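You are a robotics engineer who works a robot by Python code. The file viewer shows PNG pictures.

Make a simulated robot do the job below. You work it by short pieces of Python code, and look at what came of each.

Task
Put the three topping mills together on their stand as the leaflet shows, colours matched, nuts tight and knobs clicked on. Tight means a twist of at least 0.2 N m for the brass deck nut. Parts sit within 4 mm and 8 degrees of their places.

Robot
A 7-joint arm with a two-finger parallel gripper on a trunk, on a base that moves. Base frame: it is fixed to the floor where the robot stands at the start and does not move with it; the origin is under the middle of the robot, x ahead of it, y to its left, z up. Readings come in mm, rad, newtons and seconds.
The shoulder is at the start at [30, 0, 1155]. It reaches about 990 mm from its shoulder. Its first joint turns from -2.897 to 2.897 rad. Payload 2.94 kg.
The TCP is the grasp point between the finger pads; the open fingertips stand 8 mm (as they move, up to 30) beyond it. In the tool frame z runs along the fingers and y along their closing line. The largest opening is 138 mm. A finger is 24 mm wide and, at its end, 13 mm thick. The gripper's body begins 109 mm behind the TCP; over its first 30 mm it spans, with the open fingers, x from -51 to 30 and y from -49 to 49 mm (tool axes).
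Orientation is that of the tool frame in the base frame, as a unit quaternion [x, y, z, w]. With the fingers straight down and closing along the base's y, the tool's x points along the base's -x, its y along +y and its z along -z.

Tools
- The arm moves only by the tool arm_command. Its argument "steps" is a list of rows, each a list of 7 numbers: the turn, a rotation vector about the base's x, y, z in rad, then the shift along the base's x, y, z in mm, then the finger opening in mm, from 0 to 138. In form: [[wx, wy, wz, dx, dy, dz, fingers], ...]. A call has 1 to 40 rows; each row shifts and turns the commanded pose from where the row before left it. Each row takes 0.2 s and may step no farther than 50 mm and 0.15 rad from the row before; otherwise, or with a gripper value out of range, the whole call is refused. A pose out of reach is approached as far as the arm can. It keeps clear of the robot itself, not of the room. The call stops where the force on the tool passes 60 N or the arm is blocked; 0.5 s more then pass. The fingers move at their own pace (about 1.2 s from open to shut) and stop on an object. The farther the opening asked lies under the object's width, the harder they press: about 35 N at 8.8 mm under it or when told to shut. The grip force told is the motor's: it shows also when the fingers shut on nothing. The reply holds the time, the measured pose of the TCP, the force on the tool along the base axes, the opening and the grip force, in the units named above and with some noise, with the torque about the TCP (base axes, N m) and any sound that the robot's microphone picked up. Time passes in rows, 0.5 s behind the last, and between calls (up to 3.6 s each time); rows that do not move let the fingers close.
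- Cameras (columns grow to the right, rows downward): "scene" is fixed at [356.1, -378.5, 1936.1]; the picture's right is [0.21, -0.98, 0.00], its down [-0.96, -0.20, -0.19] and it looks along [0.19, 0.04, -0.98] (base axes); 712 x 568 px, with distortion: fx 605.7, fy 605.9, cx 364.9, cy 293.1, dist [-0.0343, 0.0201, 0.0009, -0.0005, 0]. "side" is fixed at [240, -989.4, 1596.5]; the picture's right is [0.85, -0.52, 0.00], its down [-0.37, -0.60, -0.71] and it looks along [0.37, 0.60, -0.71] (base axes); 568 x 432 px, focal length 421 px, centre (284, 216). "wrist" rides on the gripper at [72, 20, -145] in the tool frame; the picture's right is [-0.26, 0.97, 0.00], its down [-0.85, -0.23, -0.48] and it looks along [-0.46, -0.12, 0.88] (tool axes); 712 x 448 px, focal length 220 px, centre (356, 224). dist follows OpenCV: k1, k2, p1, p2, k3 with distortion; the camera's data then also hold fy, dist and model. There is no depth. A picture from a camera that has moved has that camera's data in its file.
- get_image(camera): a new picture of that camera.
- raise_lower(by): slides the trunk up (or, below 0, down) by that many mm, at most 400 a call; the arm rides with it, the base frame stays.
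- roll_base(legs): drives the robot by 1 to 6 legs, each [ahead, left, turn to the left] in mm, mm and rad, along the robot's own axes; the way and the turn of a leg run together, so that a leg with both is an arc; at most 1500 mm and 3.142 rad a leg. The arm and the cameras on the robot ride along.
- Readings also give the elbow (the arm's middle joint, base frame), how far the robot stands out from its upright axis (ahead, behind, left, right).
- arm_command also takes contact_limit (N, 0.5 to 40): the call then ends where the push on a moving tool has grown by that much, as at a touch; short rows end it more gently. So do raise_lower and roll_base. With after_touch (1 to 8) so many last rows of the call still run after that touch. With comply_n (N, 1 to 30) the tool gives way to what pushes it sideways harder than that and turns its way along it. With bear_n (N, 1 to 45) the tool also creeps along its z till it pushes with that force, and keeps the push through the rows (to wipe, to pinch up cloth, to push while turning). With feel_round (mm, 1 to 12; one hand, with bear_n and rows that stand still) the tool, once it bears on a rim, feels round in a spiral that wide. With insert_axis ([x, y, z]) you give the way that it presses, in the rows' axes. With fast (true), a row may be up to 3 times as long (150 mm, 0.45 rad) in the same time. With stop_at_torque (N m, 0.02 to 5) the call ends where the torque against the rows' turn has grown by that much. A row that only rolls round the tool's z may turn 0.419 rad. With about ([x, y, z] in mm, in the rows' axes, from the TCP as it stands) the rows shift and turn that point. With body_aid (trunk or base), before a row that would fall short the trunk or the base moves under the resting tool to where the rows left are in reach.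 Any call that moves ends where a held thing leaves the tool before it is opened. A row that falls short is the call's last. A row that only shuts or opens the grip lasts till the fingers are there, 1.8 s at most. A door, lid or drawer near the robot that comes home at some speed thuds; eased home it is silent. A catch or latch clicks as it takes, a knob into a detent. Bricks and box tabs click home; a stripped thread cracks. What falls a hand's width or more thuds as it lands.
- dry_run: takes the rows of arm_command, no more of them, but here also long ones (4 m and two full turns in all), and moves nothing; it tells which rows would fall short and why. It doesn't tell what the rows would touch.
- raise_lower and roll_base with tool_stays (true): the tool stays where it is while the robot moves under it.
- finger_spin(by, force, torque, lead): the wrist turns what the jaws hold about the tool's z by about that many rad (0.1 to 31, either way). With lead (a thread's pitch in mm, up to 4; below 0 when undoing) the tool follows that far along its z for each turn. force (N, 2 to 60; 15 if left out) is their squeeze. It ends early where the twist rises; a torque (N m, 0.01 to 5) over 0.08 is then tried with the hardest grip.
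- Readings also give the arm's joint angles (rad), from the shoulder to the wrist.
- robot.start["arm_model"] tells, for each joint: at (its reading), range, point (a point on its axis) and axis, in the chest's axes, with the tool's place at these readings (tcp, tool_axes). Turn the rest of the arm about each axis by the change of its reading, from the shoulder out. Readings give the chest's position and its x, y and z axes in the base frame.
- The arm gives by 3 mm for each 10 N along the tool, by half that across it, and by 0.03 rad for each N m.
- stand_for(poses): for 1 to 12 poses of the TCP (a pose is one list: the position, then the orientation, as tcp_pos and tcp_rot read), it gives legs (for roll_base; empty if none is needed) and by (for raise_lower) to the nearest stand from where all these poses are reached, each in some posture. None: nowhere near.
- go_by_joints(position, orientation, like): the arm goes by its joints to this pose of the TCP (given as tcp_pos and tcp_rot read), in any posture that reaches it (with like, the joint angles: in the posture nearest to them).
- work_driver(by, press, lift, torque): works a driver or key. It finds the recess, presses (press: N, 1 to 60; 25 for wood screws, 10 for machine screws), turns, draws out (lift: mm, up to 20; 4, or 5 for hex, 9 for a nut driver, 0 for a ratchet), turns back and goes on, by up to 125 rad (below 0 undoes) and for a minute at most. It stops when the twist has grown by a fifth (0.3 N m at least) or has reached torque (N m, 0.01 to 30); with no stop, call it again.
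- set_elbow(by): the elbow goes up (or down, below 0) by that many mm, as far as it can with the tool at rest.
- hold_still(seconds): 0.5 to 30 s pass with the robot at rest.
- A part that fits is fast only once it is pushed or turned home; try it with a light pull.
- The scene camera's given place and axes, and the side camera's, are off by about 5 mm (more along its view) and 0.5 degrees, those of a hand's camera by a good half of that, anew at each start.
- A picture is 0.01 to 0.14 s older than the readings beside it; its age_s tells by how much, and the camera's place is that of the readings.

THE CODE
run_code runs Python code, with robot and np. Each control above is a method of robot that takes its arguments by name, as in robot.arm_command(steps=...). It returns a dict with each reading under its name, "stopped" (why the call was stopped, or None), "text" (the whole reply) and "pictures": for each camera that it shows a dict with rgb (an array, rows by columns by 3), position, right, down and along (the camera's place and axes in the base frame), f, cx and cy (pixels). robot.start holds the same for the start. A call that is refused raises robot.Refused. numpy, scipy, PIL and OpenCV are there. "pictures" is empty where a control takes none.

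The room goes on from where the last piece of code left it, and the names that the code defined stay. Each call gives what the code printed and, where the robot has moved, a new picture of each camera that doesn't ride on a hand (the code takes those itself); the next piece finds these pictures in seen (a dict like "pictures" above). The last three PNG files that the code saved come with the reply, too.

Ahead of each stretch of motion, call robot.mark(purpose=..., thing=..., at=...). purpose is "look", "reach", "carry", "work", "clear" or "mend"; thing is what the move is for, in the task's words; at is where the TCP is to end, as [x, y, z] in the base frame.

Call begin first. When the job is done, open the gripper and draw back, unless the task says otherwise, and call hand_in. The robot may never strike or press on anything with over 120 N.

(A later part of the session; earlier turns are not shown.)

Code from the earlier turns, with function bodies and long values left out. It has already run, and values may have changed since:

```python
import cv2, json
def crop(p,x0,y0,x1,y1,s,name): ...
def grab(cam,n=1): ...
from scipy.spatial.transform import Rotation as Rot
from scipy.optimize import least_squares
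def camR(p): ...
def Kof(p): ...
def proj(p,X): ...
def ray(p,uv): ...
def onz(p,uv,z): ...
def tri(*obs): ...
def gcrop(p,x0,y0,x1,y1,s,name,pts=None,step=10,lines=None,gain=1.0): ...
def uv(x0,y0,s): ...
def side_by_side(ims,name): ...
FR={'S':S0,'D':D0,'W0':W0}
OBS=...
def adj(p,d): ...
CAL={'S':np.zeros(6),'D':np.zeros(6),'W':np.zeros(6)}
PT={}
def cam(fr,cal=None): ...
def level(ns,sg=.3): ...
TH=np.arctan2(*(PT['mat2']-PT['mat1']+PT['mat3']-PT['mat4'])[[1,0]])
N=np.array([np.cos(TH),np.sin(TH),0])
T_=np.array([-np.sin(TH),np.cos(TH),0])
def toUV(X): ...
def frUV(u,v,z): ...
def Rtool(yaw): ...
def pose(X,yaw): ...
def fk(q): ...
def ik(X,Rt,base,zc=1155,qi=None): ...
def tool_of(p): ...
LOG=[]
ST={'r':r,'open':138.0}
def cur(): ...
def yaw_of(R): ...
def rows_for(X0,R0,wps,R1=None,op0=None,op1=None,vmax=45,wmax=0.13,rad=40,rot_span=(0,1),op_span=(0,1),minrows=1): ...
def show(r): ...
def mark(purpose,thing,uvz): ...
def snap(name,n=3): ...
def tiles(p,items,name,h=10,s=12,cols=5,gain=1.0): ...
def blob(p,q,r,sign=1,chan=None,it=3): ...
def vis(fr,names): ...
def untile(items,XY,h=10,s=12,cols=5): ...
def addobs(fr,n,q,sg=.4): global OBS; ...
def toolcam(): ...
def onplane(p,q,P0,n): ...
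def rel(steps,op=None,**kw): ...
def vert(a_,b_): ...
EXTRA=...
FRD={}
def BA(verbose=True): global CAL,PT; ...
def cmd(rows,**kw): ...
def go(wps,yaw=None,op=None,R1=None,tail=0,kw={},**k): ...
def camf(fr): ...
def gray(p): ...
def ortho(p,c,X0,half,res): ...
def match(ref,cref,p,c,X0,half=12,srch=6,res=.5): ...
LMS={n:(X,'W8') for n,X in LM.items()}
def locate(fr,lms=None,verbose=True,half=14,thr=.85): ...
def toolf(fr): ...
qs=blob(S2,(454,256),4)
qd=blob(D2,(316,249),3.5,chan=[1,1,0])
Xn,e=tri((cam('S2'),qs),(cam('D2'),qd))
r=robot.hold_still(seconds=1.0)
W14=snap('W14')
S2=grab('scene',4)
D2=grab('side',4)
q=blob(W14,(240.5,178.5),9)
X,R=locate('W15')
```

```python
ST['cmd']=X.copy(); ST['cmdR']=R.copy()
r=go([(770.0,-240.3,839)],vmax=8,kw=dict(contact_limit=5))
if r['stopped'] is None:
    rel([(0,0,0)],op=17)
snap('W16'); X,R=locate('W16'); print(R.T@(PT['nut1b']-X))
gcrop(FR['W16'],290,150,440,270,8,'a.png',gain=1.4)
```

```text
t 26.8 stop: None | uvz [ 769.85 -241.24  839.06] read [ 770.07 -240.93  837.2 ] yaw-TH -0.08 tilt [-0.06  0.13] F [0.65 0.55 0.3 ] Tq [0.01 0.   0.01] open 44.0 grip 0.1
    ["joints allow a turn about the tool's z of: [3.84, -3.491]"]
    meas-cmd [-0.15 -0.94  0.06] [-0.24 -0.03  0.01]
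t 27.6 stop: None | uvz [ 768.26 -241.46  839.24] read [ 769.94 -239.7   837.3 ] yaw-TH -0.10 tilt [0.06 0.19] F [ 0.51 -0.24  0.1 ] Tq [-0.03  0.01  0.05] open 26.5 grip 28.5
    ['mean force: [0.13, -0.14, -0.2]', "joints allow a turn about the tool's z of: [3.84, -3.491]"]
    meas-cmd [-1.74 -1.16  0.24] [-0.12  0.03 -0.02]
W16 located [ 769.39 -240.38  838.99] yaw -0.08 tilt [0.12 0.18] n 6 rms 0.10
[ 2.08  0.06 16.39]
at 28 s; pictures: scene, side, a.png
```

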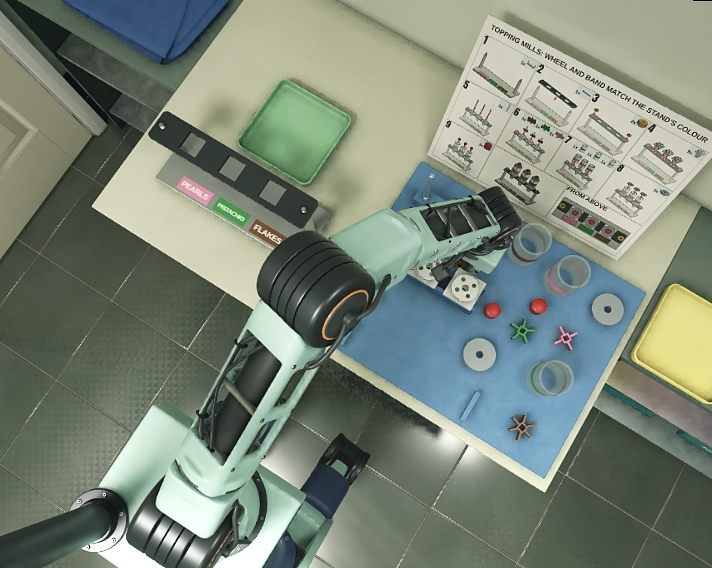

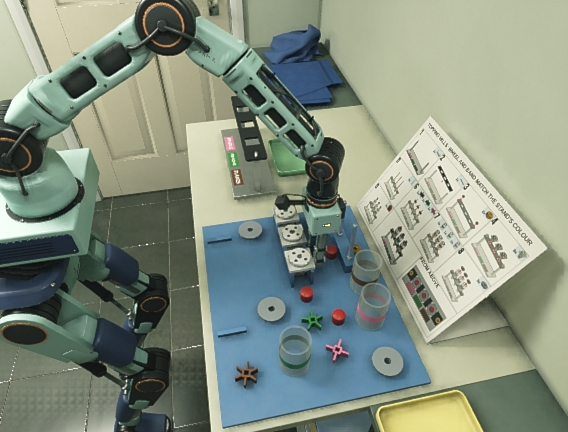

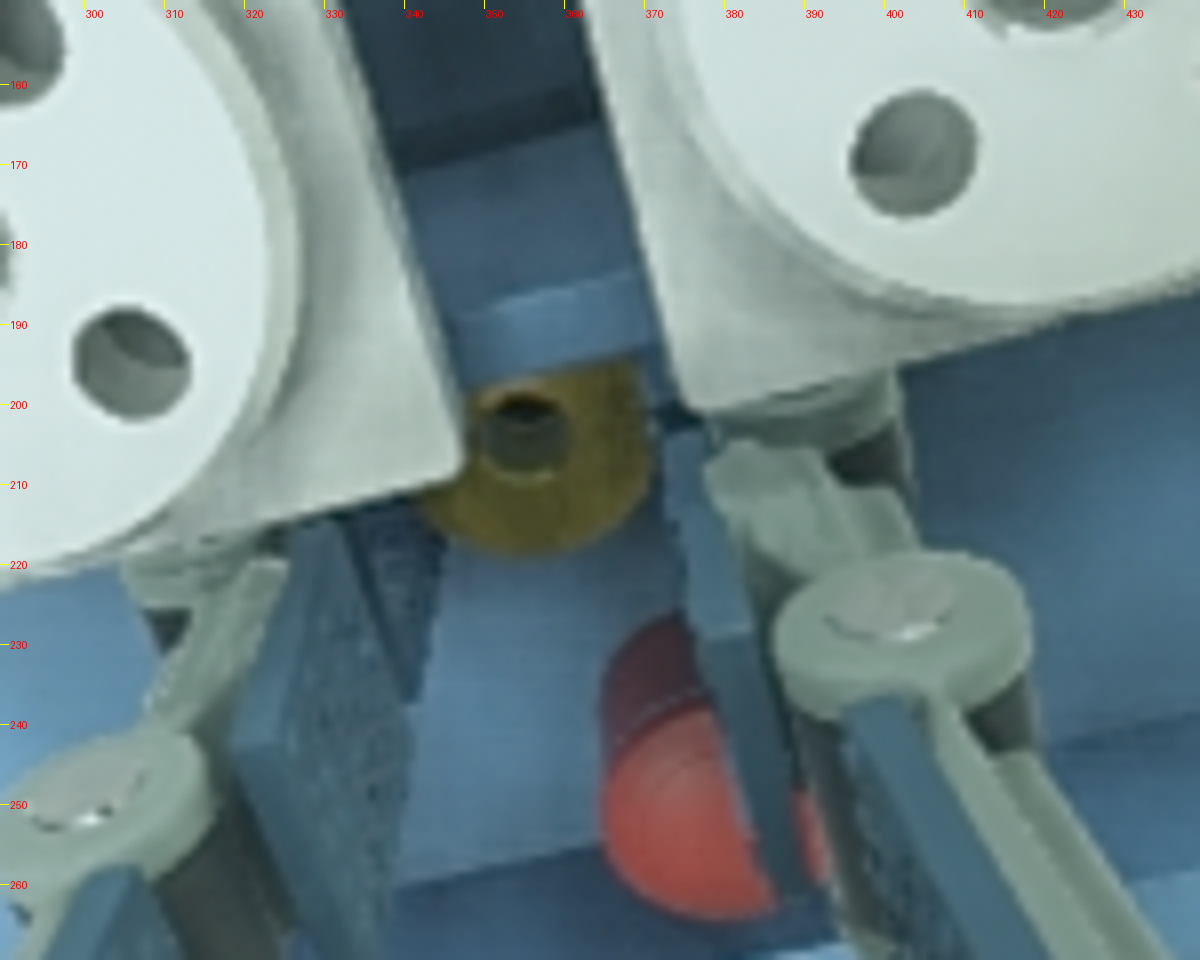

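```python
mark('carry','brass deck nut',(676.4,337.6,974))
ST['cmd']=X.copy(); ST['cmdR']=R.copy()
go([(774,-240,935),(740,-60,1015),(678,325,1015),(676.4,337.6,990)],yaw=0,rad=[45,60,18])
snap('W17'); X,R=locate('W17')
crop(FR['W17'],0,0,712,448,2,'a.png')
gcrop(FR['W17'],310,150,410,240,11,'b.png',gain=1.4,pts=proj(camf('W17'),PT['postLtop']))
```

```text
t 31.9 stop: None | uvz [675.36 338.36 989.17] read [676.18 339.97 988.1 ] yaw-TH 0.15 tilt [ 0.06 -0.39] F [-0.6  -0.11 -0.7 ] Tq [ 0.01 -0.02  0.  ] open 26.5 grip 27.4
    ["joints allow a turn about the tool's z of: [2.618, -4.014]"]
    meas-cmd [-1.04  0.76 -0.83] [ 0.05 -0.39  0.15]
W17 located [675.92 340.63 989.64] yaw 0.24 tilt [ 0.02 -0.32] n 9 rms 0.30
at 32 s; pictures: scene, side, a.png, b.png
```

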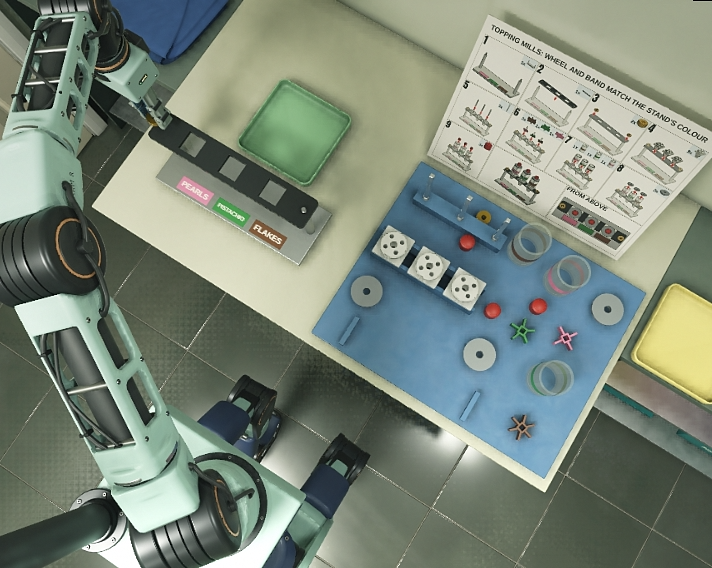

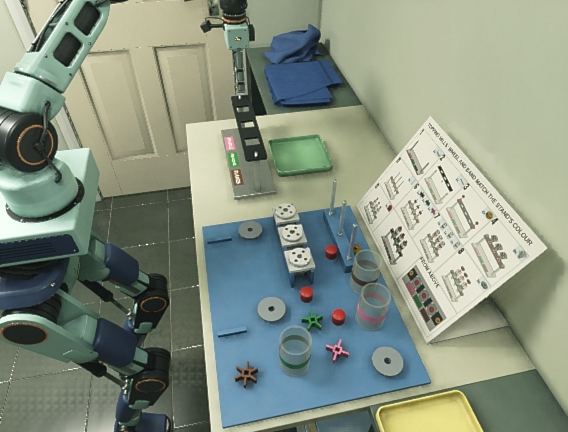

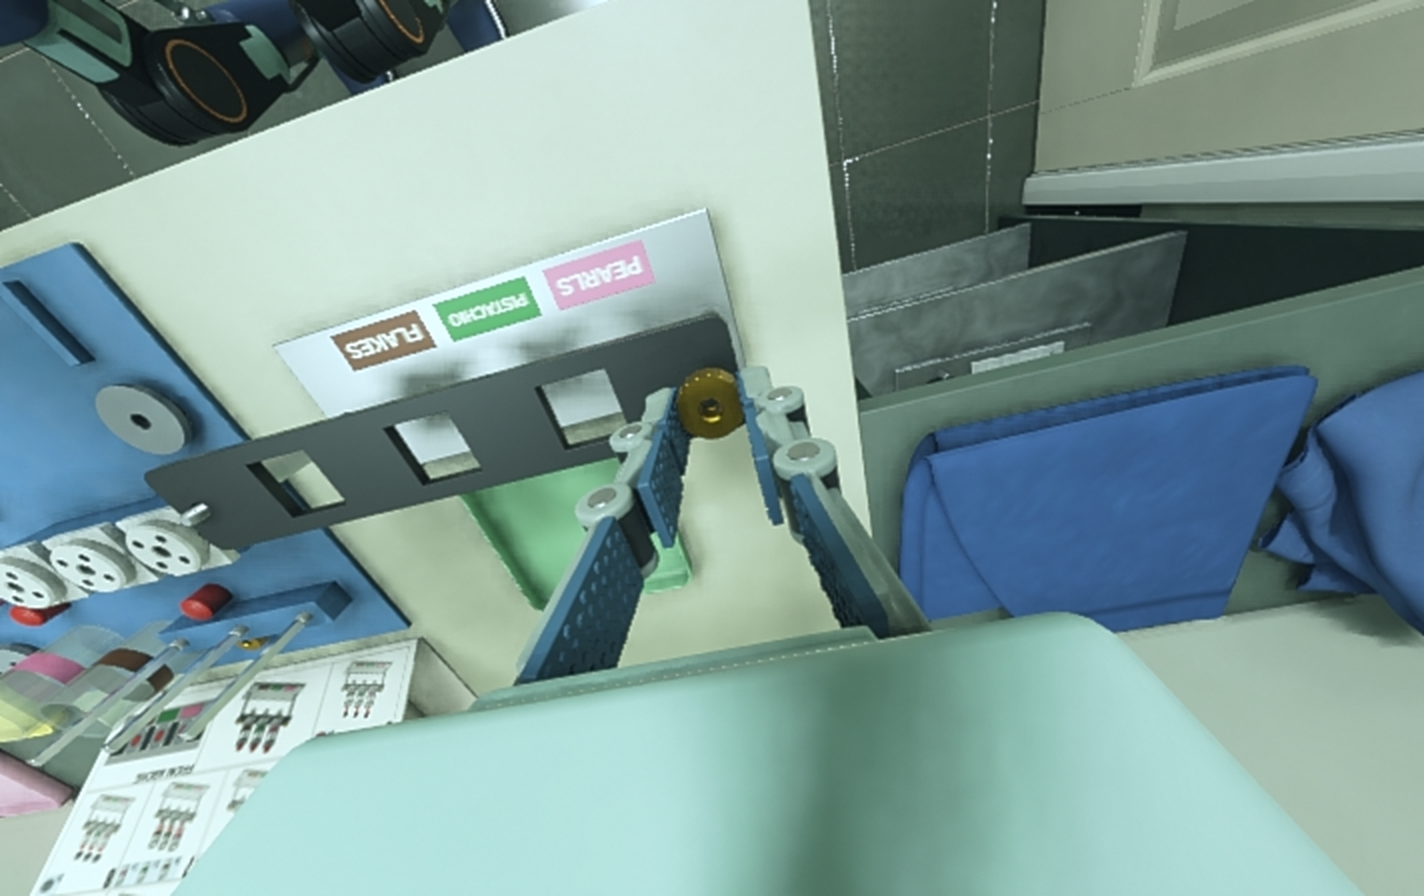

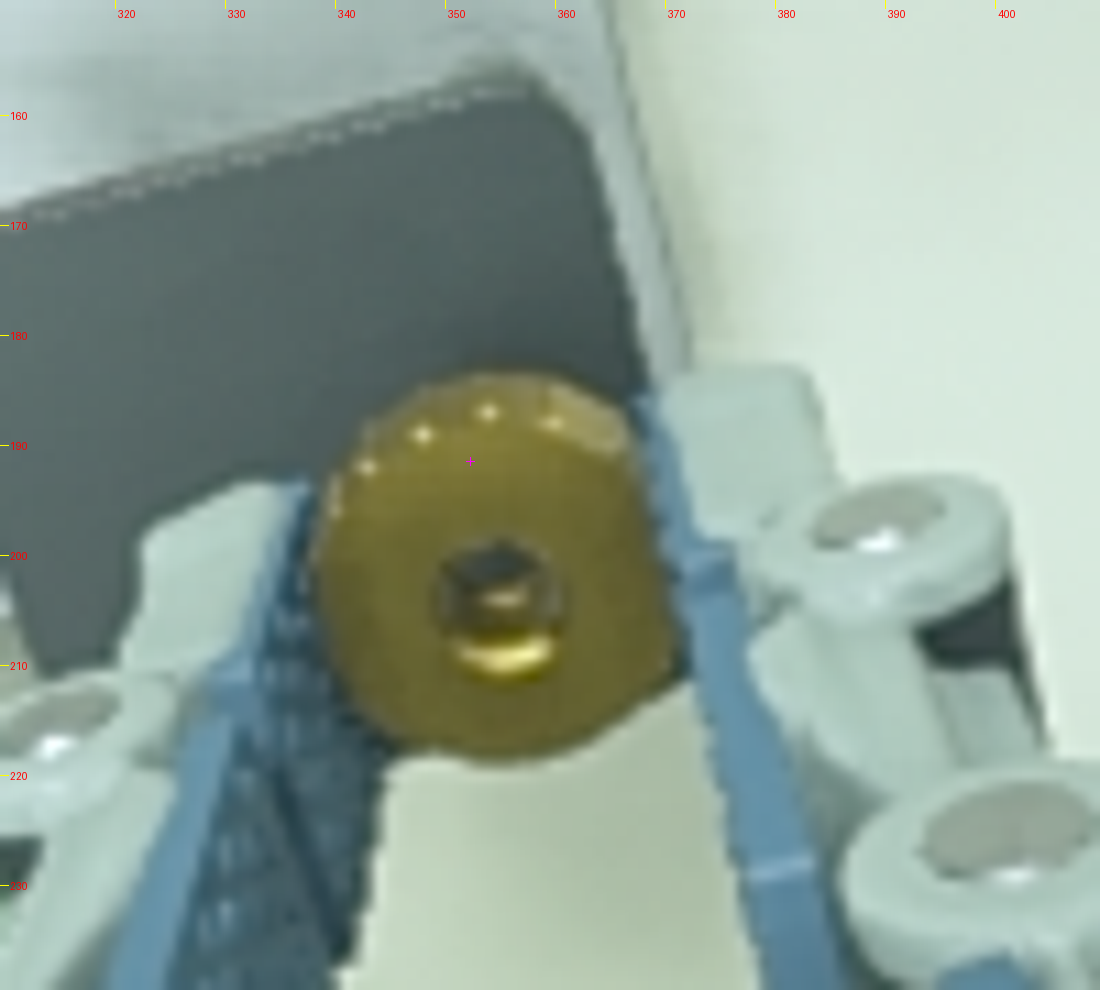

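```python
def edgefit(p,c,A,B,z,w=2.5,n=24,trim=.15,sign=0):
    """subpixel edge points near world segment A-B (on plane z); returns pixel points"""
    g=p['f32'].astype(np.float32); out=[]
    qa,qb=proj(c,[A,B]); d=(qb-qa)/np.linalg.norm(qb-qa); nn=np.array([-d[1],d[0]])
    ts=np.arange(-w,w+.01,.25)
    for t in np.linspace(trim,1-trim,n):
        q=qa+(qb-qa)*t
        pr=np.mean([cv2.remap(g,(q[0]+k*d[0]+ts*nn[0]).astype(np.float32)[None],(q[1]+k*d[1]+ts*nn[1]).astype(np.float32)[None],cv2.INTER_CUBIC)[0] for k in(-1,0,1)],0)
        gr=np.gradient(pr,axis=0); m=np.linalg.norm(gr,axis=1) if sign==0 else sign*gr.mean(1)
        i=m.argmax()
        if 1<i<len(ts)-2:
            ww=np.clip(m[max(0,i-4):i+5]-.5*m[i],0,None); out.append(q+nn*(ww*ts[max(0,i-4):i+5]).sum()/ww.sum())
    return np.array(out)
W17=FR['W17']
gcrop(W17,80,160,330,280,6,'a.png',gain=1.4,pts=proj(camf('W17'),[frUV(675.8-k*.0098*85+du,187.5+k*85+dv,931) for k in(-1,0,1) for du in(-18.2,18.2) for dv in(-18.2,18.2)]+[PT['postRtop']]))
tc=toolcam(); print(onplane(tc,uv(310,150,11)(499,605),[0,0,16.4],[0,0,1]))
```

```text
[ 1.94 -0.19 16.4 ]
at 32 s; pictures: a.png
```

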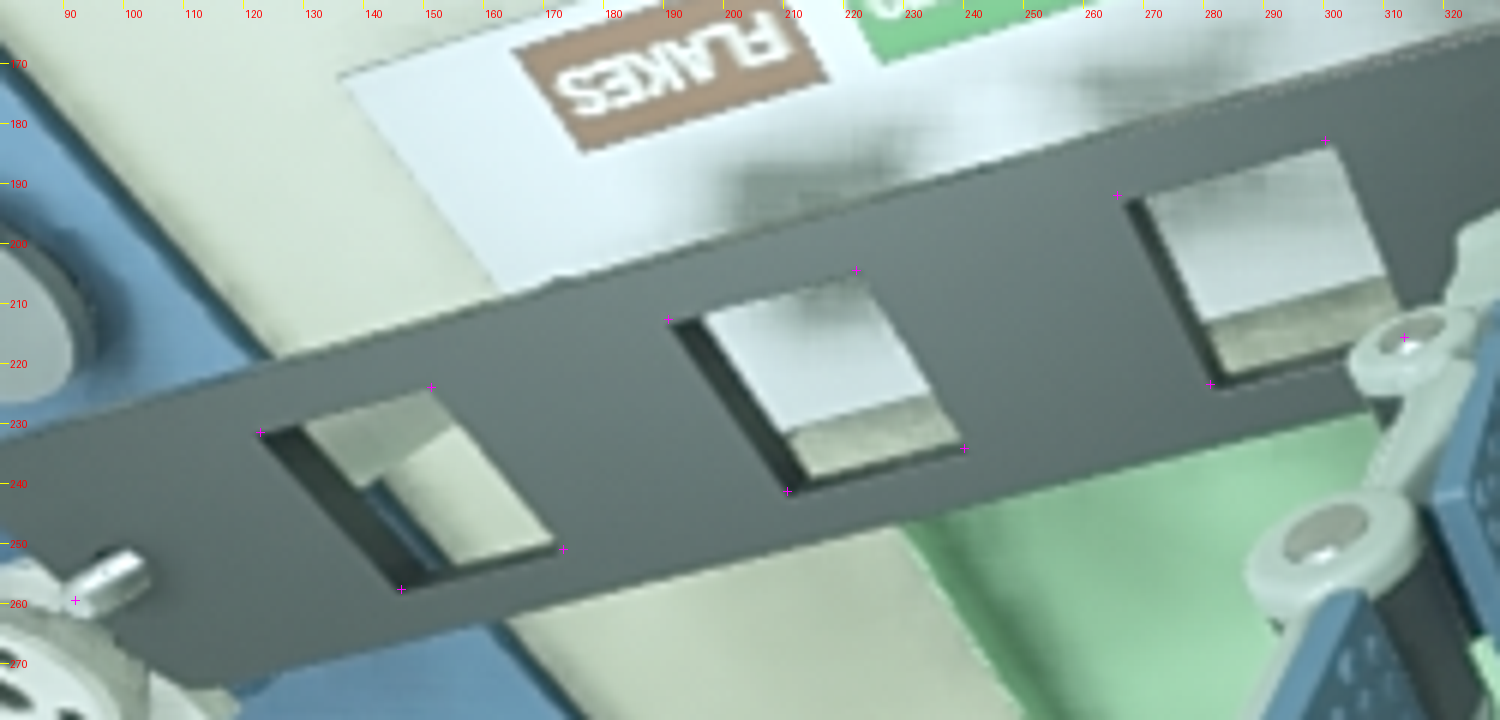

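```python
from scipy.sparse import lil_matrix
READ={'W0':np.array([207.0,-286.7,1122.9]),'W1':np.array([230.7,-515.2,1122.9])}
def link_reads():
    for f in FR:
        if f[0]=='W' and f not in READ:
            Xc=tool_of(FR[f])[0]
            for l in LOG:
                if np.linalg.norm(l[0]-Xc)<1e-6: READ[f]=np.array(l[2]['tcp_pos'])
link_reads()
def BA(verbose=True,mode='mix',sp=.7):
    global CAL,PT
    link_reads()
    cnt={}
    for o in OBS: cnt[o[1]]=cnt.get(o[1],0)+1
    names=[n for n in cnt if cnt[n]>=2]
    wf=sorted({o[0] for o in OBS if o[0][0]=='W'},key=lambda s:int(s[1:]))
    for n in names:
        if n not in PT: PT[n]=tri(*[(cam(o[0]),o[2]) for o in OBS if o[1]==n])[0]
    ix={n:i for i,n in enumerate(names)}; byf={}
    for o in OBS:
        if o[1] in ix: byf.setdefault(o[0],[]).append(o)
    nc=18+6*len(wf)
    x=np.r_[CAL['S'],CAL['D'],CAL['W'],np.concatenate([FRD.get(f,np.zeros(6)) for f in wf]),np.concatenate([PT[n] for n in names])]
    pr=np.r_[[5,5,8,.009,.009,.009]*2,[2.5,2.5,3,.005,.005,.005],[sp,sp,sp,.0015,.0015,.0015]*len(wf)]
    mu=np.zeros(nc); wgt={'cam':0,'read':1,'mix':.6}[mode]
    for i,f in enumerate(wf):
        if f in READ: mu[18+6*i:21+6*i]=wgt*camR(FR[f])@(READ[f]-tool_of(FR[f])[0])
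    def fres(f,x):
        os_=byf[f]; key='S' if f[0]=='S' else 'D' if f[0]=='D' else 'W'; o_={'S':0,'D':6,'W':12}[key]
        p=adj(FR[f],x[o_:o_+6])
        if key=='W': i=18+6*wf.index(f); p=adj(p,x[i:i+6])
        X=x[nc:].reshape(-1,3)[[ix[o[1]] for o in os_]]
        return (proj(p,X)-np.array([o[2] for o in os_]))/np.array([o[3] for o in os_])[:,None]
    def eres(x):
        X=x[nc:].reshape(-1,3); g=lambda n:X[ix[n]]
        return np.concatenate([np.atleast_1d(fn(g)) for fn in EXTRA])
    JE=None
    for it in range(7):
        Hh=np.zeros((len(x),len(x))); gv=np.zeros(len(x)); cost=0
        Hh[range(nc),range(nc)]+=1/pr**2; gv[:nc]+=(x[:nc]-mu)/pr**2; cp=(((x[:nc]-mu)/pr)**2).sum()
        for f,os_ in byf.items():
            e=fres(f,x); key=f[0]; cols=list(range({'S':0,'D':6,'W':12}[key],{'S':0,'D':6,'W':12}[key]+6))
            if key=='W': i=18+6*wf.index(f); cols+=list(range(i,i+6))
            J=np.zeros((e.size,len(x)))
            for c_ in cols:
                h=1e-3 if c_%6<3 else 1e-6; x2=x.copy(); x2[c_]+=h; J[:,c_]=((fres(f,x2)-e)/h).ravel()
            for k in range(3):
                x2=x.copy(); x2[nc+k::3]+=1e-3; d=(fres(f,x2)-e)/1e-3
                for j,o in enumerate(os_): J[2*j:2*j+2,nc+3*ix[o[1]]+k]=d[j]
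            w=np.repeat(1/np.sqrt(1+(e**2).sum(1)/2),2); Hh+=J.T@(J*w[:,None]); gv+=J.T@(w*e.ravel()); cost+=(w*e.ravel()**2).sum()
        e=eres(x)
        if JE is None:
            JE=np.zeros((len(e),len(x)))
            for c_ in range(nc,len(x)): x2=x.copy(); x2[c_]+=1e-3; JE[:,c_]=(eres(x2)-e)/1e-3
        Hh+=JE.T@JE; gv+=JE.T@e
        x=x-np.linalg.solve(Hh+1e-6*np.eye(len(x)),gv)
    CAL={'S':x[:6],'D':x[6:12],'W':x[12:18]}
    for n in names: PT[n]=x[nc:].reshape(-1,3)[ix[n]]
    for i,f in enumerate(wf): FRD[f]=x[18+6*i:24+6*i]
    print(mode,'cost',round(cost,1),'prior',round(cp,1))
    if verbose:
        for k,v in CAL.items(): print(k,v[:3],np.degrees(v[3:]))
        for f,os_ in byf.items():
            e=fres(f,x); bad=[(o[1],(ee*o[3]).round(1)) for o,ee in zip(os_,e) if np.abs(ee).max()>2.5]
            if f[0]=='W': Xf=toolf(f)[0]; print(f,len(os_),'fit-cam',toUV(Xf-tool_of(FR[f])[0]),'fit-read',toUV(Xf-READ[f]) if f in READ else None,np.degrees(FRD[f][3:]),bad)
            else: print(f,len(os_),bad)
# tracked landmarks
TRK={n:v for n,v in LMS.items()}
for n,(X0,ref) in TRK.items():
    nm='t_'+n; PT[nm]=X0.copy()
    for f in [f for f in FR if f[0]=='W' and f not in('W0','W13')]:
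        c=camf(f); q=proj(c,X0)[0]
        if not(20<q[0]<692 and 20<q[1]<320) or (X0-c['position'])@c['along']<0: continue
        if f==ref: addobs(f,nm,q,.15); continue
        d,sc=match(FR[ref],camf(ref),FR[f],c,X0,half=14)
        if d is not None and sc>.9: addobs(f,nm,proj(c,X0+d[0]*N+d[1]*T_)[0],.22)
EXTRA.append(level(['t_fl1','t_fl2','t_pi1','t_pi2','t_pe1','t_pe2'],.1))
a=uv(80,160,6); addobs('W17','postRtop',a(80,603),.5)
BA(False,'cam'); BA(False,'read'); BA(True,'mix')
for n in ['postLtop','postRtop','postLsh','t_fl1','t_body1','body1','mat1','nut1']: print(n,toUV(PT[n]))
```

```text
cam cost 72.7 prior 34.2
read cost 76.1 prior 45.9
mix cost 74.0 prior 28.3
S [-3.8   3.73  3.58] [0.72 0.45 0.31]
D [-2.29 -1.38  0.55] [ 0.15 -0.55  0.23]
W [0.48 2.1  1.23] [0.11 0.22 0.18]
S 42 []
D 42 []
W0 17 fit-cam [0.47 0.92 0.38] fit-read [-0.19 -0.49  1.08] [0.07 0.01 0.  ] [('st_c3', array([0.7, 2.1]))]
W1 18 fit-cam [ 0.07  0.35 -0.58] fit-read [0.14 0.04 0.35] [-0.03 -0.03 -0.04] []
W2 19 fit-cam [ 0.1   0.06 -0.33] fit-read [-0.05  0.96  0.31] [-0.   -0.03  0.01] []
W3 6 fit-cam [ 0.75 -0.39 -1.43] fit-read [ 0.4  -0.24 -0.68] [ 0.    0.02 -0.01] []
W7 17 fit-cam [ 0.18 -0.37 -0.1 ] fit-read [-0.31  0.12 -0.18] [-0.01  0.07 -0.02] []
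W8 23 fit-cam [ 0.03 -0.46 -0.92] fit-read [ 0.28 -0.34  1.27] [-0.   -0.03 -0.02] []
W12 23 fit-cam [-0.28 -0.28  0.17] fit-read [-0.56 -0.51 -0.93] [-0.03  0.06  0.03] []
W9 13 fit-cam [ 0.15  1.01 -0.92] fit-read [-1.22 -0.59  1.25] [-0.01  0.02 -0.03] []
W10 13 fit-cam [ 0.91  0.54 -0.75] fit-read [-0.72  0.19  1.01] [0.   0.02 0.03] []
W11 13 fit-cam [ 0.59  1.35 -0.43] fit-read [ 0.21 -0.74 -1.3 ] [ 0.03 -0.05 -0.01] []
W17 9 fit-cam [ 0.68  0.91 -0.44] fit-read [-0.13 -0.71  0.63] [-0.01 -0.04  0.07] []
W4 1 fit-cam [ 1.59 -0.43 -0.93] fit-read [-0.57  0.1   1.16] [0.02 0.   0.01] []
W5 1 fit-cam [ 0.25 -0.25 -0.85] fit-read [-0.35 -0.13  0.57] [-0.    0.01 -0.  ] []
W6 1 fit-cam [-0.95 -0.18 -0.05] fit-read [ 0.24  0.09 -0.32] [-0.02  0.   -0.01] []
W15 6 fit-cam [-0.05 -0.58 -0.59] fit-read [-0.34  0.87  0.21] [-0.01  0.06  0.04] []
W16 6 fit-cam [ 1.14  0.83 -0.15] fit-read [-0.54 -0.94  1.79] [-0.   -0.04  0.  ] []
W14 4 fit-cam [ 0.53  0.37 -1.68] fit-read [-0.12 -0.12  0.21] [-0.01 -0.03 -0.04] []
postLtop [673.9  336.87 940.15]
postRtop [676.89  37.09 940.14]
postLsh [673.91 336.87 924.02]
t_fl1 [621.06  67.68 813.23]
t_body1 [ 721.94 -119.24  872.61]
body1 [ 721.93 -119.32  872.71]
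mat1 [513.49 -70.59 805.47]
nut1 [ 809.76 -153.24  821.88]
at 32 s; pictures: none, as the robot has not moved
```

```python
for n in list(LMS): LMS[n]=(PT['t_'+n].copy(),LMS[n][1])
def locate(fr,lms=None,verbose=True,half=14,thr=.88):
    link_reads()
    p=FR[fr]; c=cam(fr); Xs=[];qs=[];used=[]
    mu=np.zeros(6)
    if fr in READ: mu[:3]=.55*camR(p)@(READ[fr]-tool_of(p)[0])
    for n,(X,ref) in (lms or LMS).items():
        q=proj(c,X)[0]
        if not(18<q[0]<694 and 18<q[1]<325) or (X-c['position'])@c['along']<0: continue
        d,sc=match(FR[ref],camf(ref),p,c,X,half=half)
        if d is not None and sc>thr: Xs.append(X); qs.append(proj(c,X+d[0]*N+d[1]*T_)[0]); used.append(n)
    if len(Xs)<1: print('locate failed',used); FRD[fr]=mu; return toolf(fr)
    Xs=np.array(Xs);qs=np.array(qs)
    f=lambda d:np.r_[(d-mu)/np.array([.7,.7,.7,.001,.001,.001]),((proj(adj(c,d),Xs)-qs)/.2).ravel()]
    s=least_squares(f,mu,loss='soft_l1',x_scale=[1,1,1,.002,.002,.002]); FRD[fr]=s.x
    X,R=toolf(fr)
    if verbose: print(fr,'located',toUV(X),'yaw %.2f'%np.degrees(yaw_of(R)-TH),'tilt',np.degrees(toUV(Rot.from_matrix(R@Rtool(yaw_of(R)).as_matrix().T).as_rotvec()))[:2],'n',len(Xs),'rms %.2f'%(np.sqrt(np.mean(f(s.x)[6:]**2))*.2))
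    return X,R
WN=[17]
def look(n=3):
    WN[0]+=1; f='W%d'%WN[0]; snap(f,n); X,R=locate(f); ST['LX'],ST['LR'],ST['f']=X,R,f; return f,X,R
X,R=toolf('W17'); tc=toolcam(); nut=onplane(tc,uv(310,150,11)(499,605),[0,0,16.4],[0,0,1]); print(nut)
d=toUV(PT['postLtop']-(X+R@[nut[0],nut[1],33])); print(toUV(X),d)
rel([(d[0]*.6,d[1]*.6,-5),(d[0]*.4,d[1]*.4,-5)])
f,X,R=look(); d=toUV(PT['postLtop']-(X+R@[nut[0],nut[1],33])); print(d)
```

```text
[ 2.62 -0.21 16.4 ]
[676.04 339.27 988.73] [  0.26  -2.21 -15.57]
t 32.5 stop: None | uvz [676.55 335.73 980.03] read [676.44 335.71 980.2 ] yaw-TH 0.19 tilt [ 0.03 -0.35] F [-0.55  0.33 -0.7 ] Tq [ 0.   -0.01  0.  ] open 26.5 grip 28.8
    ["joints allow a turn about the tool's z of: [2.618, -4.014]"]
    meas-cmd [-0.11  0.34  0.03] [ 0.03 -0.35  0.19]
W18 located [675.77 336.03 980.05] yaw 0.24 tilt [ 0.05 -0.34] n 9 rms 0.09
[ 0.56  1.04 -6.88]
at 33 s; pictures: scene, side
```

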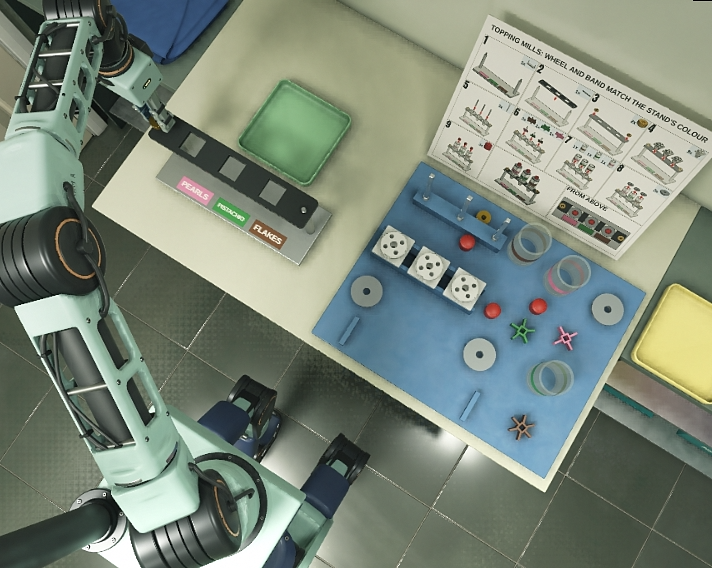

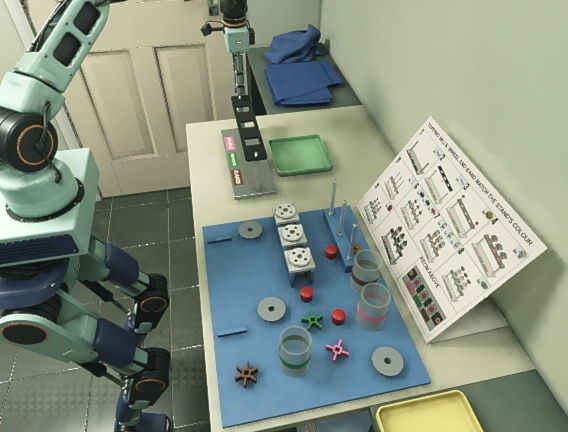

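```python
X16,R16=toolf('W16'); zn=X16[2]-PT['nut1'][2]; nut=onplane(tc,uv(310,150,11)(499,605),[0,0,zn],[0,0,1]); print(nut, 'nut height',PT['nut1'][2]-PT['mat1'][2])
d=toUV(PT['postLtop']-(X+R@[nut[0],nut[1],33])); print(d)
rel([(d[0],d[1]*.8,-2.5)]+[(0,0,-2)]*7,contact_limit=4)
f,X,R=look(); d=toUV(PT['postLtop']-(X+R@[nut[0],nut[1],zn])); print(d)
D3=grab('side',4);S3=grab('scene',4)
side_by_side([gcrop(FR[f],310,150,410,240,7,None,gain=1.4),gcrop(D3,222,70,262,115,14,None)],'a.png')
```

```text
[ 2.29 -0.31 17.21] nut height 16.41351346997817
[ 0.23  1.14 -6.89]
t 34.5 stop: stopped in row 8: the force on the tool changed by as much as was asked; the commanded pose now lies on the row's line, as far along as the tool got | uvz [675.57 336.61 969.6 ] read [676.96 337.81 970.  ] yaw-TH 0.21 tilt [ 0.47 -0.6 ] F [ 0.39  2.16 -0.2 ] Tq [ 0.02 -0.02 -0.03] open 26.1 grip 34.6
    ["joints allow a turn about the tool's z of: [2.618, -4.014]", "stopped in row 8: the force on the tool changed by as much as was asked; the commanded pose now lies on the row's line, as far along as the tool got"]
    meas-cmd [0. 0. 0.] [0. 0. 0.]
W19 located [676.3  337.34 969.38] yaw 0.22 tilt [ 0.51 -0.58] n 7 rms 0.07
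[ -0.28  -0.3  -12.  ]
at 35 s; pictures: scene, side, a.png
```

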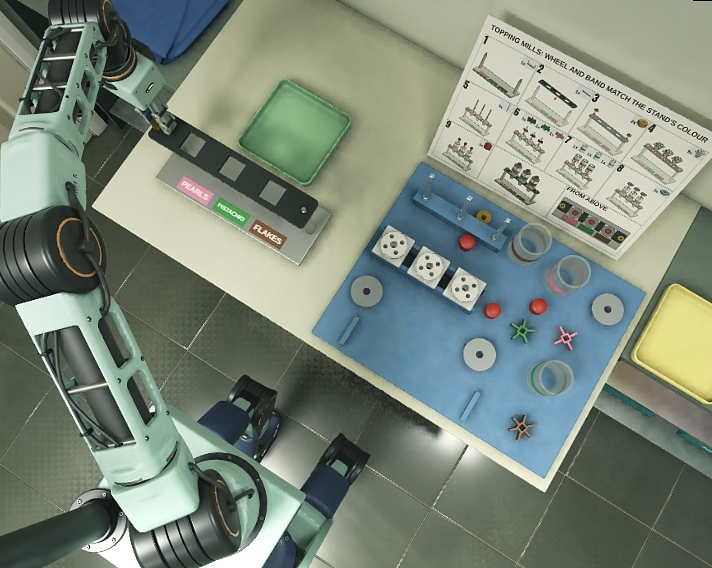

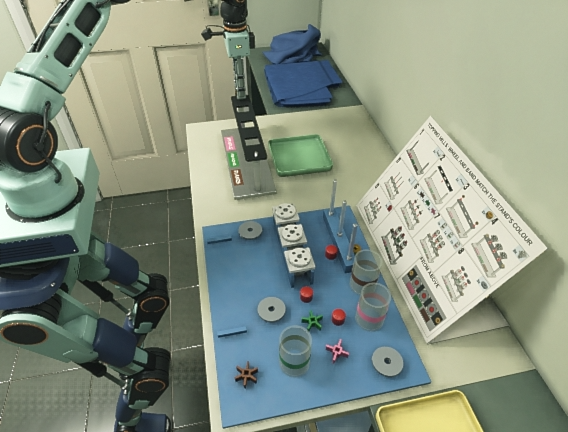

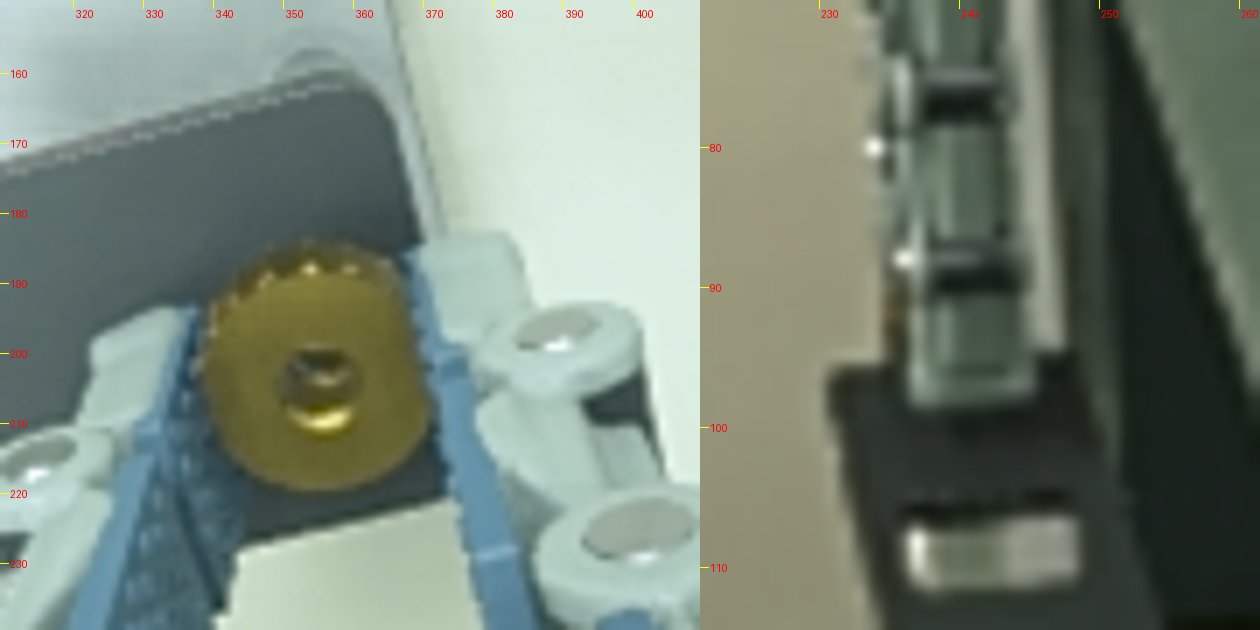

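```python
mark('work','brass deck nut',(674,337,964))
ab=R@np.array([nut[0],nut[1],zn+8]); print(ab)
def turn_rows(ang,step,op,dz=0):
    n=int(np.ceil(abs(ang)/step)); return [[0.,0.,float(-ang/n),0.,0.,float(dz/n),float(op)]]*n
try:
    r=cmd(turn_rows(2.3,.3,17),about=[float(x) for x in ab],bear_n=4)
except robot.Refused as e:
    print(e); r=cmd(turn_rows(2.3,.148,17),about=[float(x) for x in ab],bear_n=4)
f,X,R=look(); print(toUV(PT['postLtop']-(X+R@[nut[0],nut[1],zn])))
side_by_side([gcrop(FR[f],310,150,410,240,7,None,gain=1.4),gcrop(FR[f],0,0,712,448,1.2,None,step=100)],'a.png')
```

```text
[ -1.94   0.6  -25.23]
t 36.7 stop: None | uvz [670.45 334.8  967.53] read [672.68 334.35 967.6 ] yaw-TH -131.79 tilt [-0.07  0.34] F [-2.96  0.84  2.6 ] Tq [-0.01 -0.11  0.03] open 25.4 grip 31.8
    ["joints allow a turn about the tool's z of: [0.349, -6.283]"]
    meas-cmd [0. 0. 0.] [0. 0. 0.]
W20 located [673.07 334.38 967.45] yaw -131.73 tilt [-0.07  0.32] n 2 rms 0.06
[ -0.36   0.6  -10.08]
at 37 s; pictures: scene, side, a.png
```

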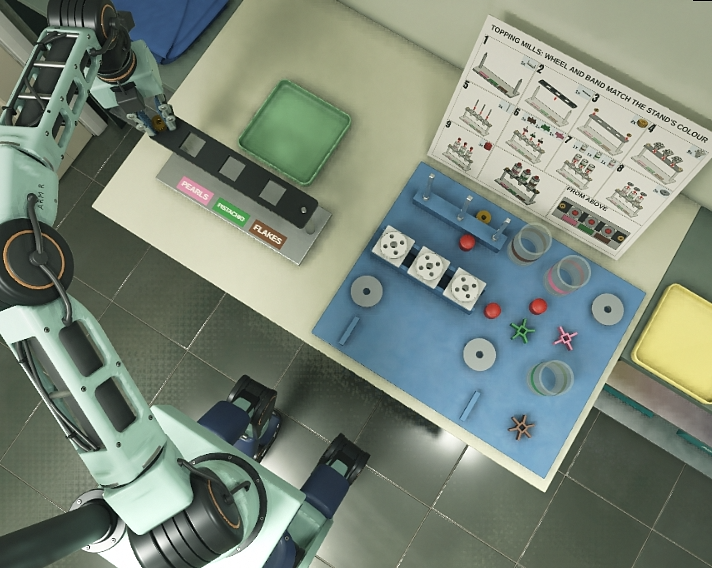

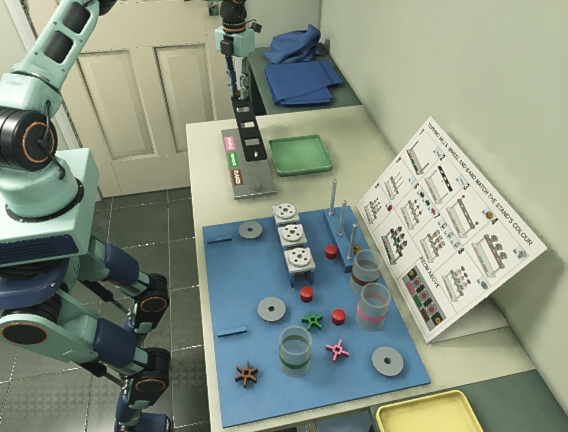

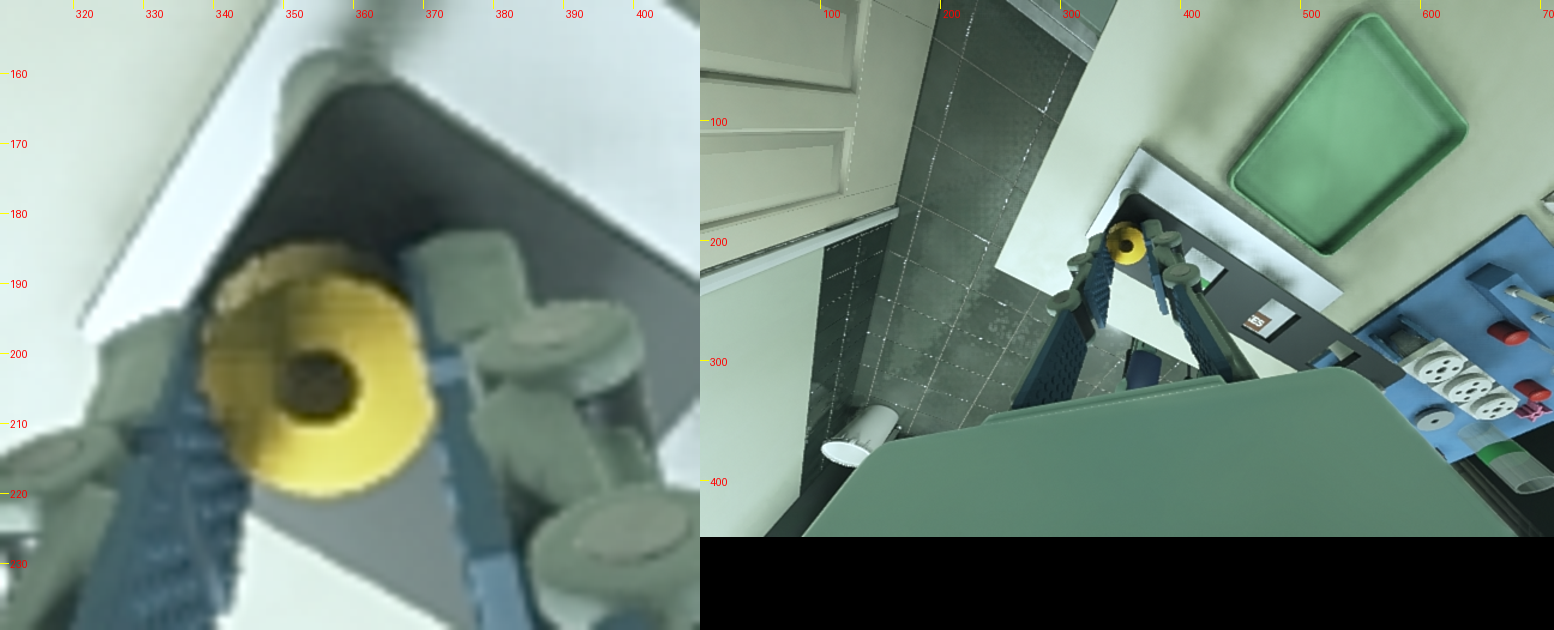

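```python
d=toUV(PT['postLtop']-X); d[2]=0; print(d)
rows=[[0,0,0,0,0,0,38.]]
n=9; ang=3.3
sh=frUV(d[0]*.85,d[1]*.85,0)
for i in range(n): rows.append([0.,0.,ang/n]+[float(x) for x in (sh/2 if i<2 else sh*0)]+[38.])
try: r=cmd(rows)
except robot.Refused as e:
    print(e)
f,X,R=look(); print(R.T@(PT['postLtop']-X))
side_by_side([gcrop(FR[f],310,150,410,240,7,None,gain=1.4),gcrop(FR[f],0,0,712,448,1.2,None,step=100)],'a.png')
```

```text
[0.83 2.49 0.  ]
t 39.8 stop: None | uvz [674.97 334.93 967.39] read [675.1  336.18 965.9 ] yaw-TH 57.79 tilt [ 0.11 -0.41] F [-0.5  -0.39 -1.3 ] Tq [ 0.   -0.01  0.01] open 38.3 grip 0.0
    ["joints allow a turn about the tool's z of: [3.665, -3.142]"]
    meas-cmd [ 3.81 -1.98 -0.14] [-0.02 -0.08  0.51]
W21 located [674.62 335.   966.39] yaw 57.79 tilt [ 0.09 -0.4 ] n 4 rms 0.09
[-1.07  1.74 26.24]
at 40 s; pictures: scene, side, a.png
```

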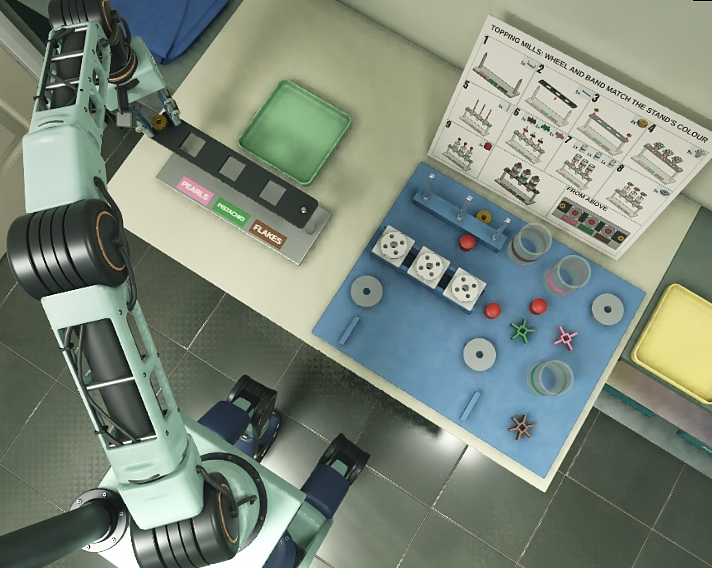

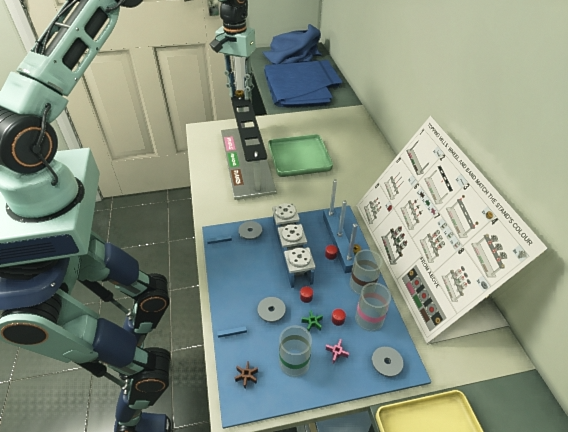

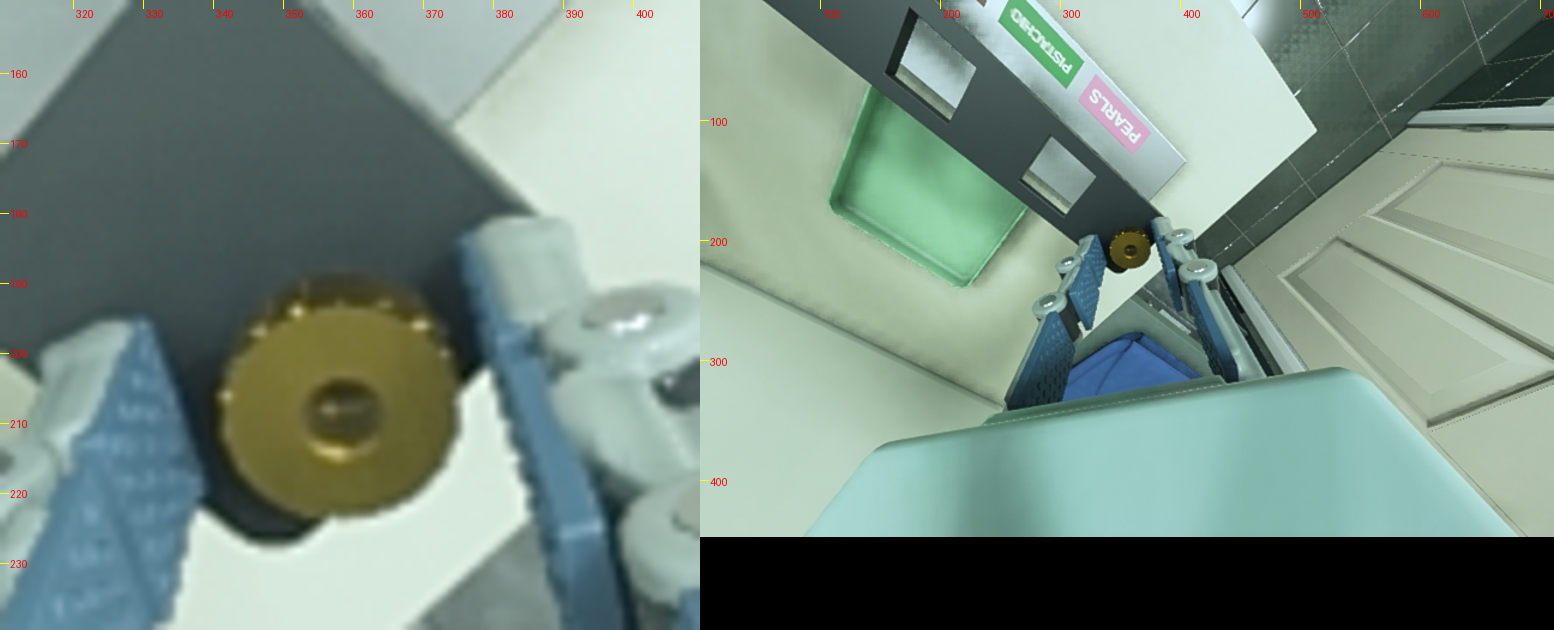

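```python
def axis_z(f,q,P):
    c=camf(f); d=ray(c,q)[0]; t=((P-c['position'])[:2]@d[:2])/(d[:2]@d[:2]); Y=c['position']+t*d; return Y[2],np.linalg.norm((Y-P)[:2])
print(axis_z(f,uv(310,150,7)(343,414),PT['postLtop']), axis_z('W19',uv(310,150,7)(321,390),PT['postLtop']), axis_z('W20',uv(310,150,7)(317,387),PT['postLtop']))
d=toUV(PT['postLtop']-X)
rel([(d[0]*.8,d[1]*.8,0)])
r=robot.finger_spin(by=31,force=15,torque=0.3,lead=1.25); show(r); print(r['text'])
f,X,R=look()
side_by_side([gcrop(FR[f],310,150,410,240,7,None,gain=1.4),gcrop(FR[f],0,0,712,448,1.2,None,step=100)],'a.png')
```

```text
(np.float64(951.0724681738168), np.float64(0.098353389210738)) (np.float64(954.000266735431), np.float64(0.7568781366252635)) (np.float64(950.7981383767545), np.float64(0.643090859512063))
t 40.3 stop: None | uvz [673.28 337.55 966.61] read [673.98 338.11 966.6 ] yaw-TH 57.47 tilt [ 0.13 -0.41] F [ 0.71 -0.49 -0.5 ] Tq [-0.01 -0.04 -0.03] open 38.3 grip 0.1
    ["joints allow a turn about the tool's z of: [3.665, -3.142]"]
    meas-cmd [ 2.69 -0.87 -0.91] [ 0.   -0.09  0.18]
t 107.7 stop: None | uvz [672.47 338.36 964.32] read [674.6  337.28 962.5 ] yaw-TH -132.71 tilt [-0.35 -0.29] F [-0.5  -0.08 -0.1 ] Tq [ 0.01 -0.03 -0.04] open 38.8 grip 0.0
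    ['mean force: [0.03, -0.18, 0.05]', 'fingers rolled: 22.166', 'strokes: 8']
time: 107.7
tcp_pos: [749.1, 87.7, 962.5]
tcp_rot: [0.972, 0.236, 0.0, 0.004]
ft_force: [-0.5, 0.1, -0.1]
mean force: [0.03, -0.18, 0.05]
torque: [0.0, -0.03, -0.04]
opening: 38.8
grip_force: 0.0
joint angles: [-1.005, 0.983, -0.464, 1.028, 0.401, 1.213, 2.906]
elbow: [423.2, -2.9, 1327.3]
trunk travel left (down, up): [-374.0, 80.0]
robot x, y, heading: [132.2, -175.0, -0.344]
stands out: [575.0, 283.0, 515.0, 283.0]
chest position: [134.7, -175.9, 1153.2]
chest axes: [[0.9409, -0.3387, 0.0], [0.3387, 0.9409, 0.0], [0.0, 0.0, 1.0]]
fingers rolled: 22.166
strokes: 8
W22 located [673.9  337.66 963.39] yaw -132.70 tilt [-0.35 -0.29] n 2 rms 0.06
at 108 s; pictures: scene, side, a.png
```

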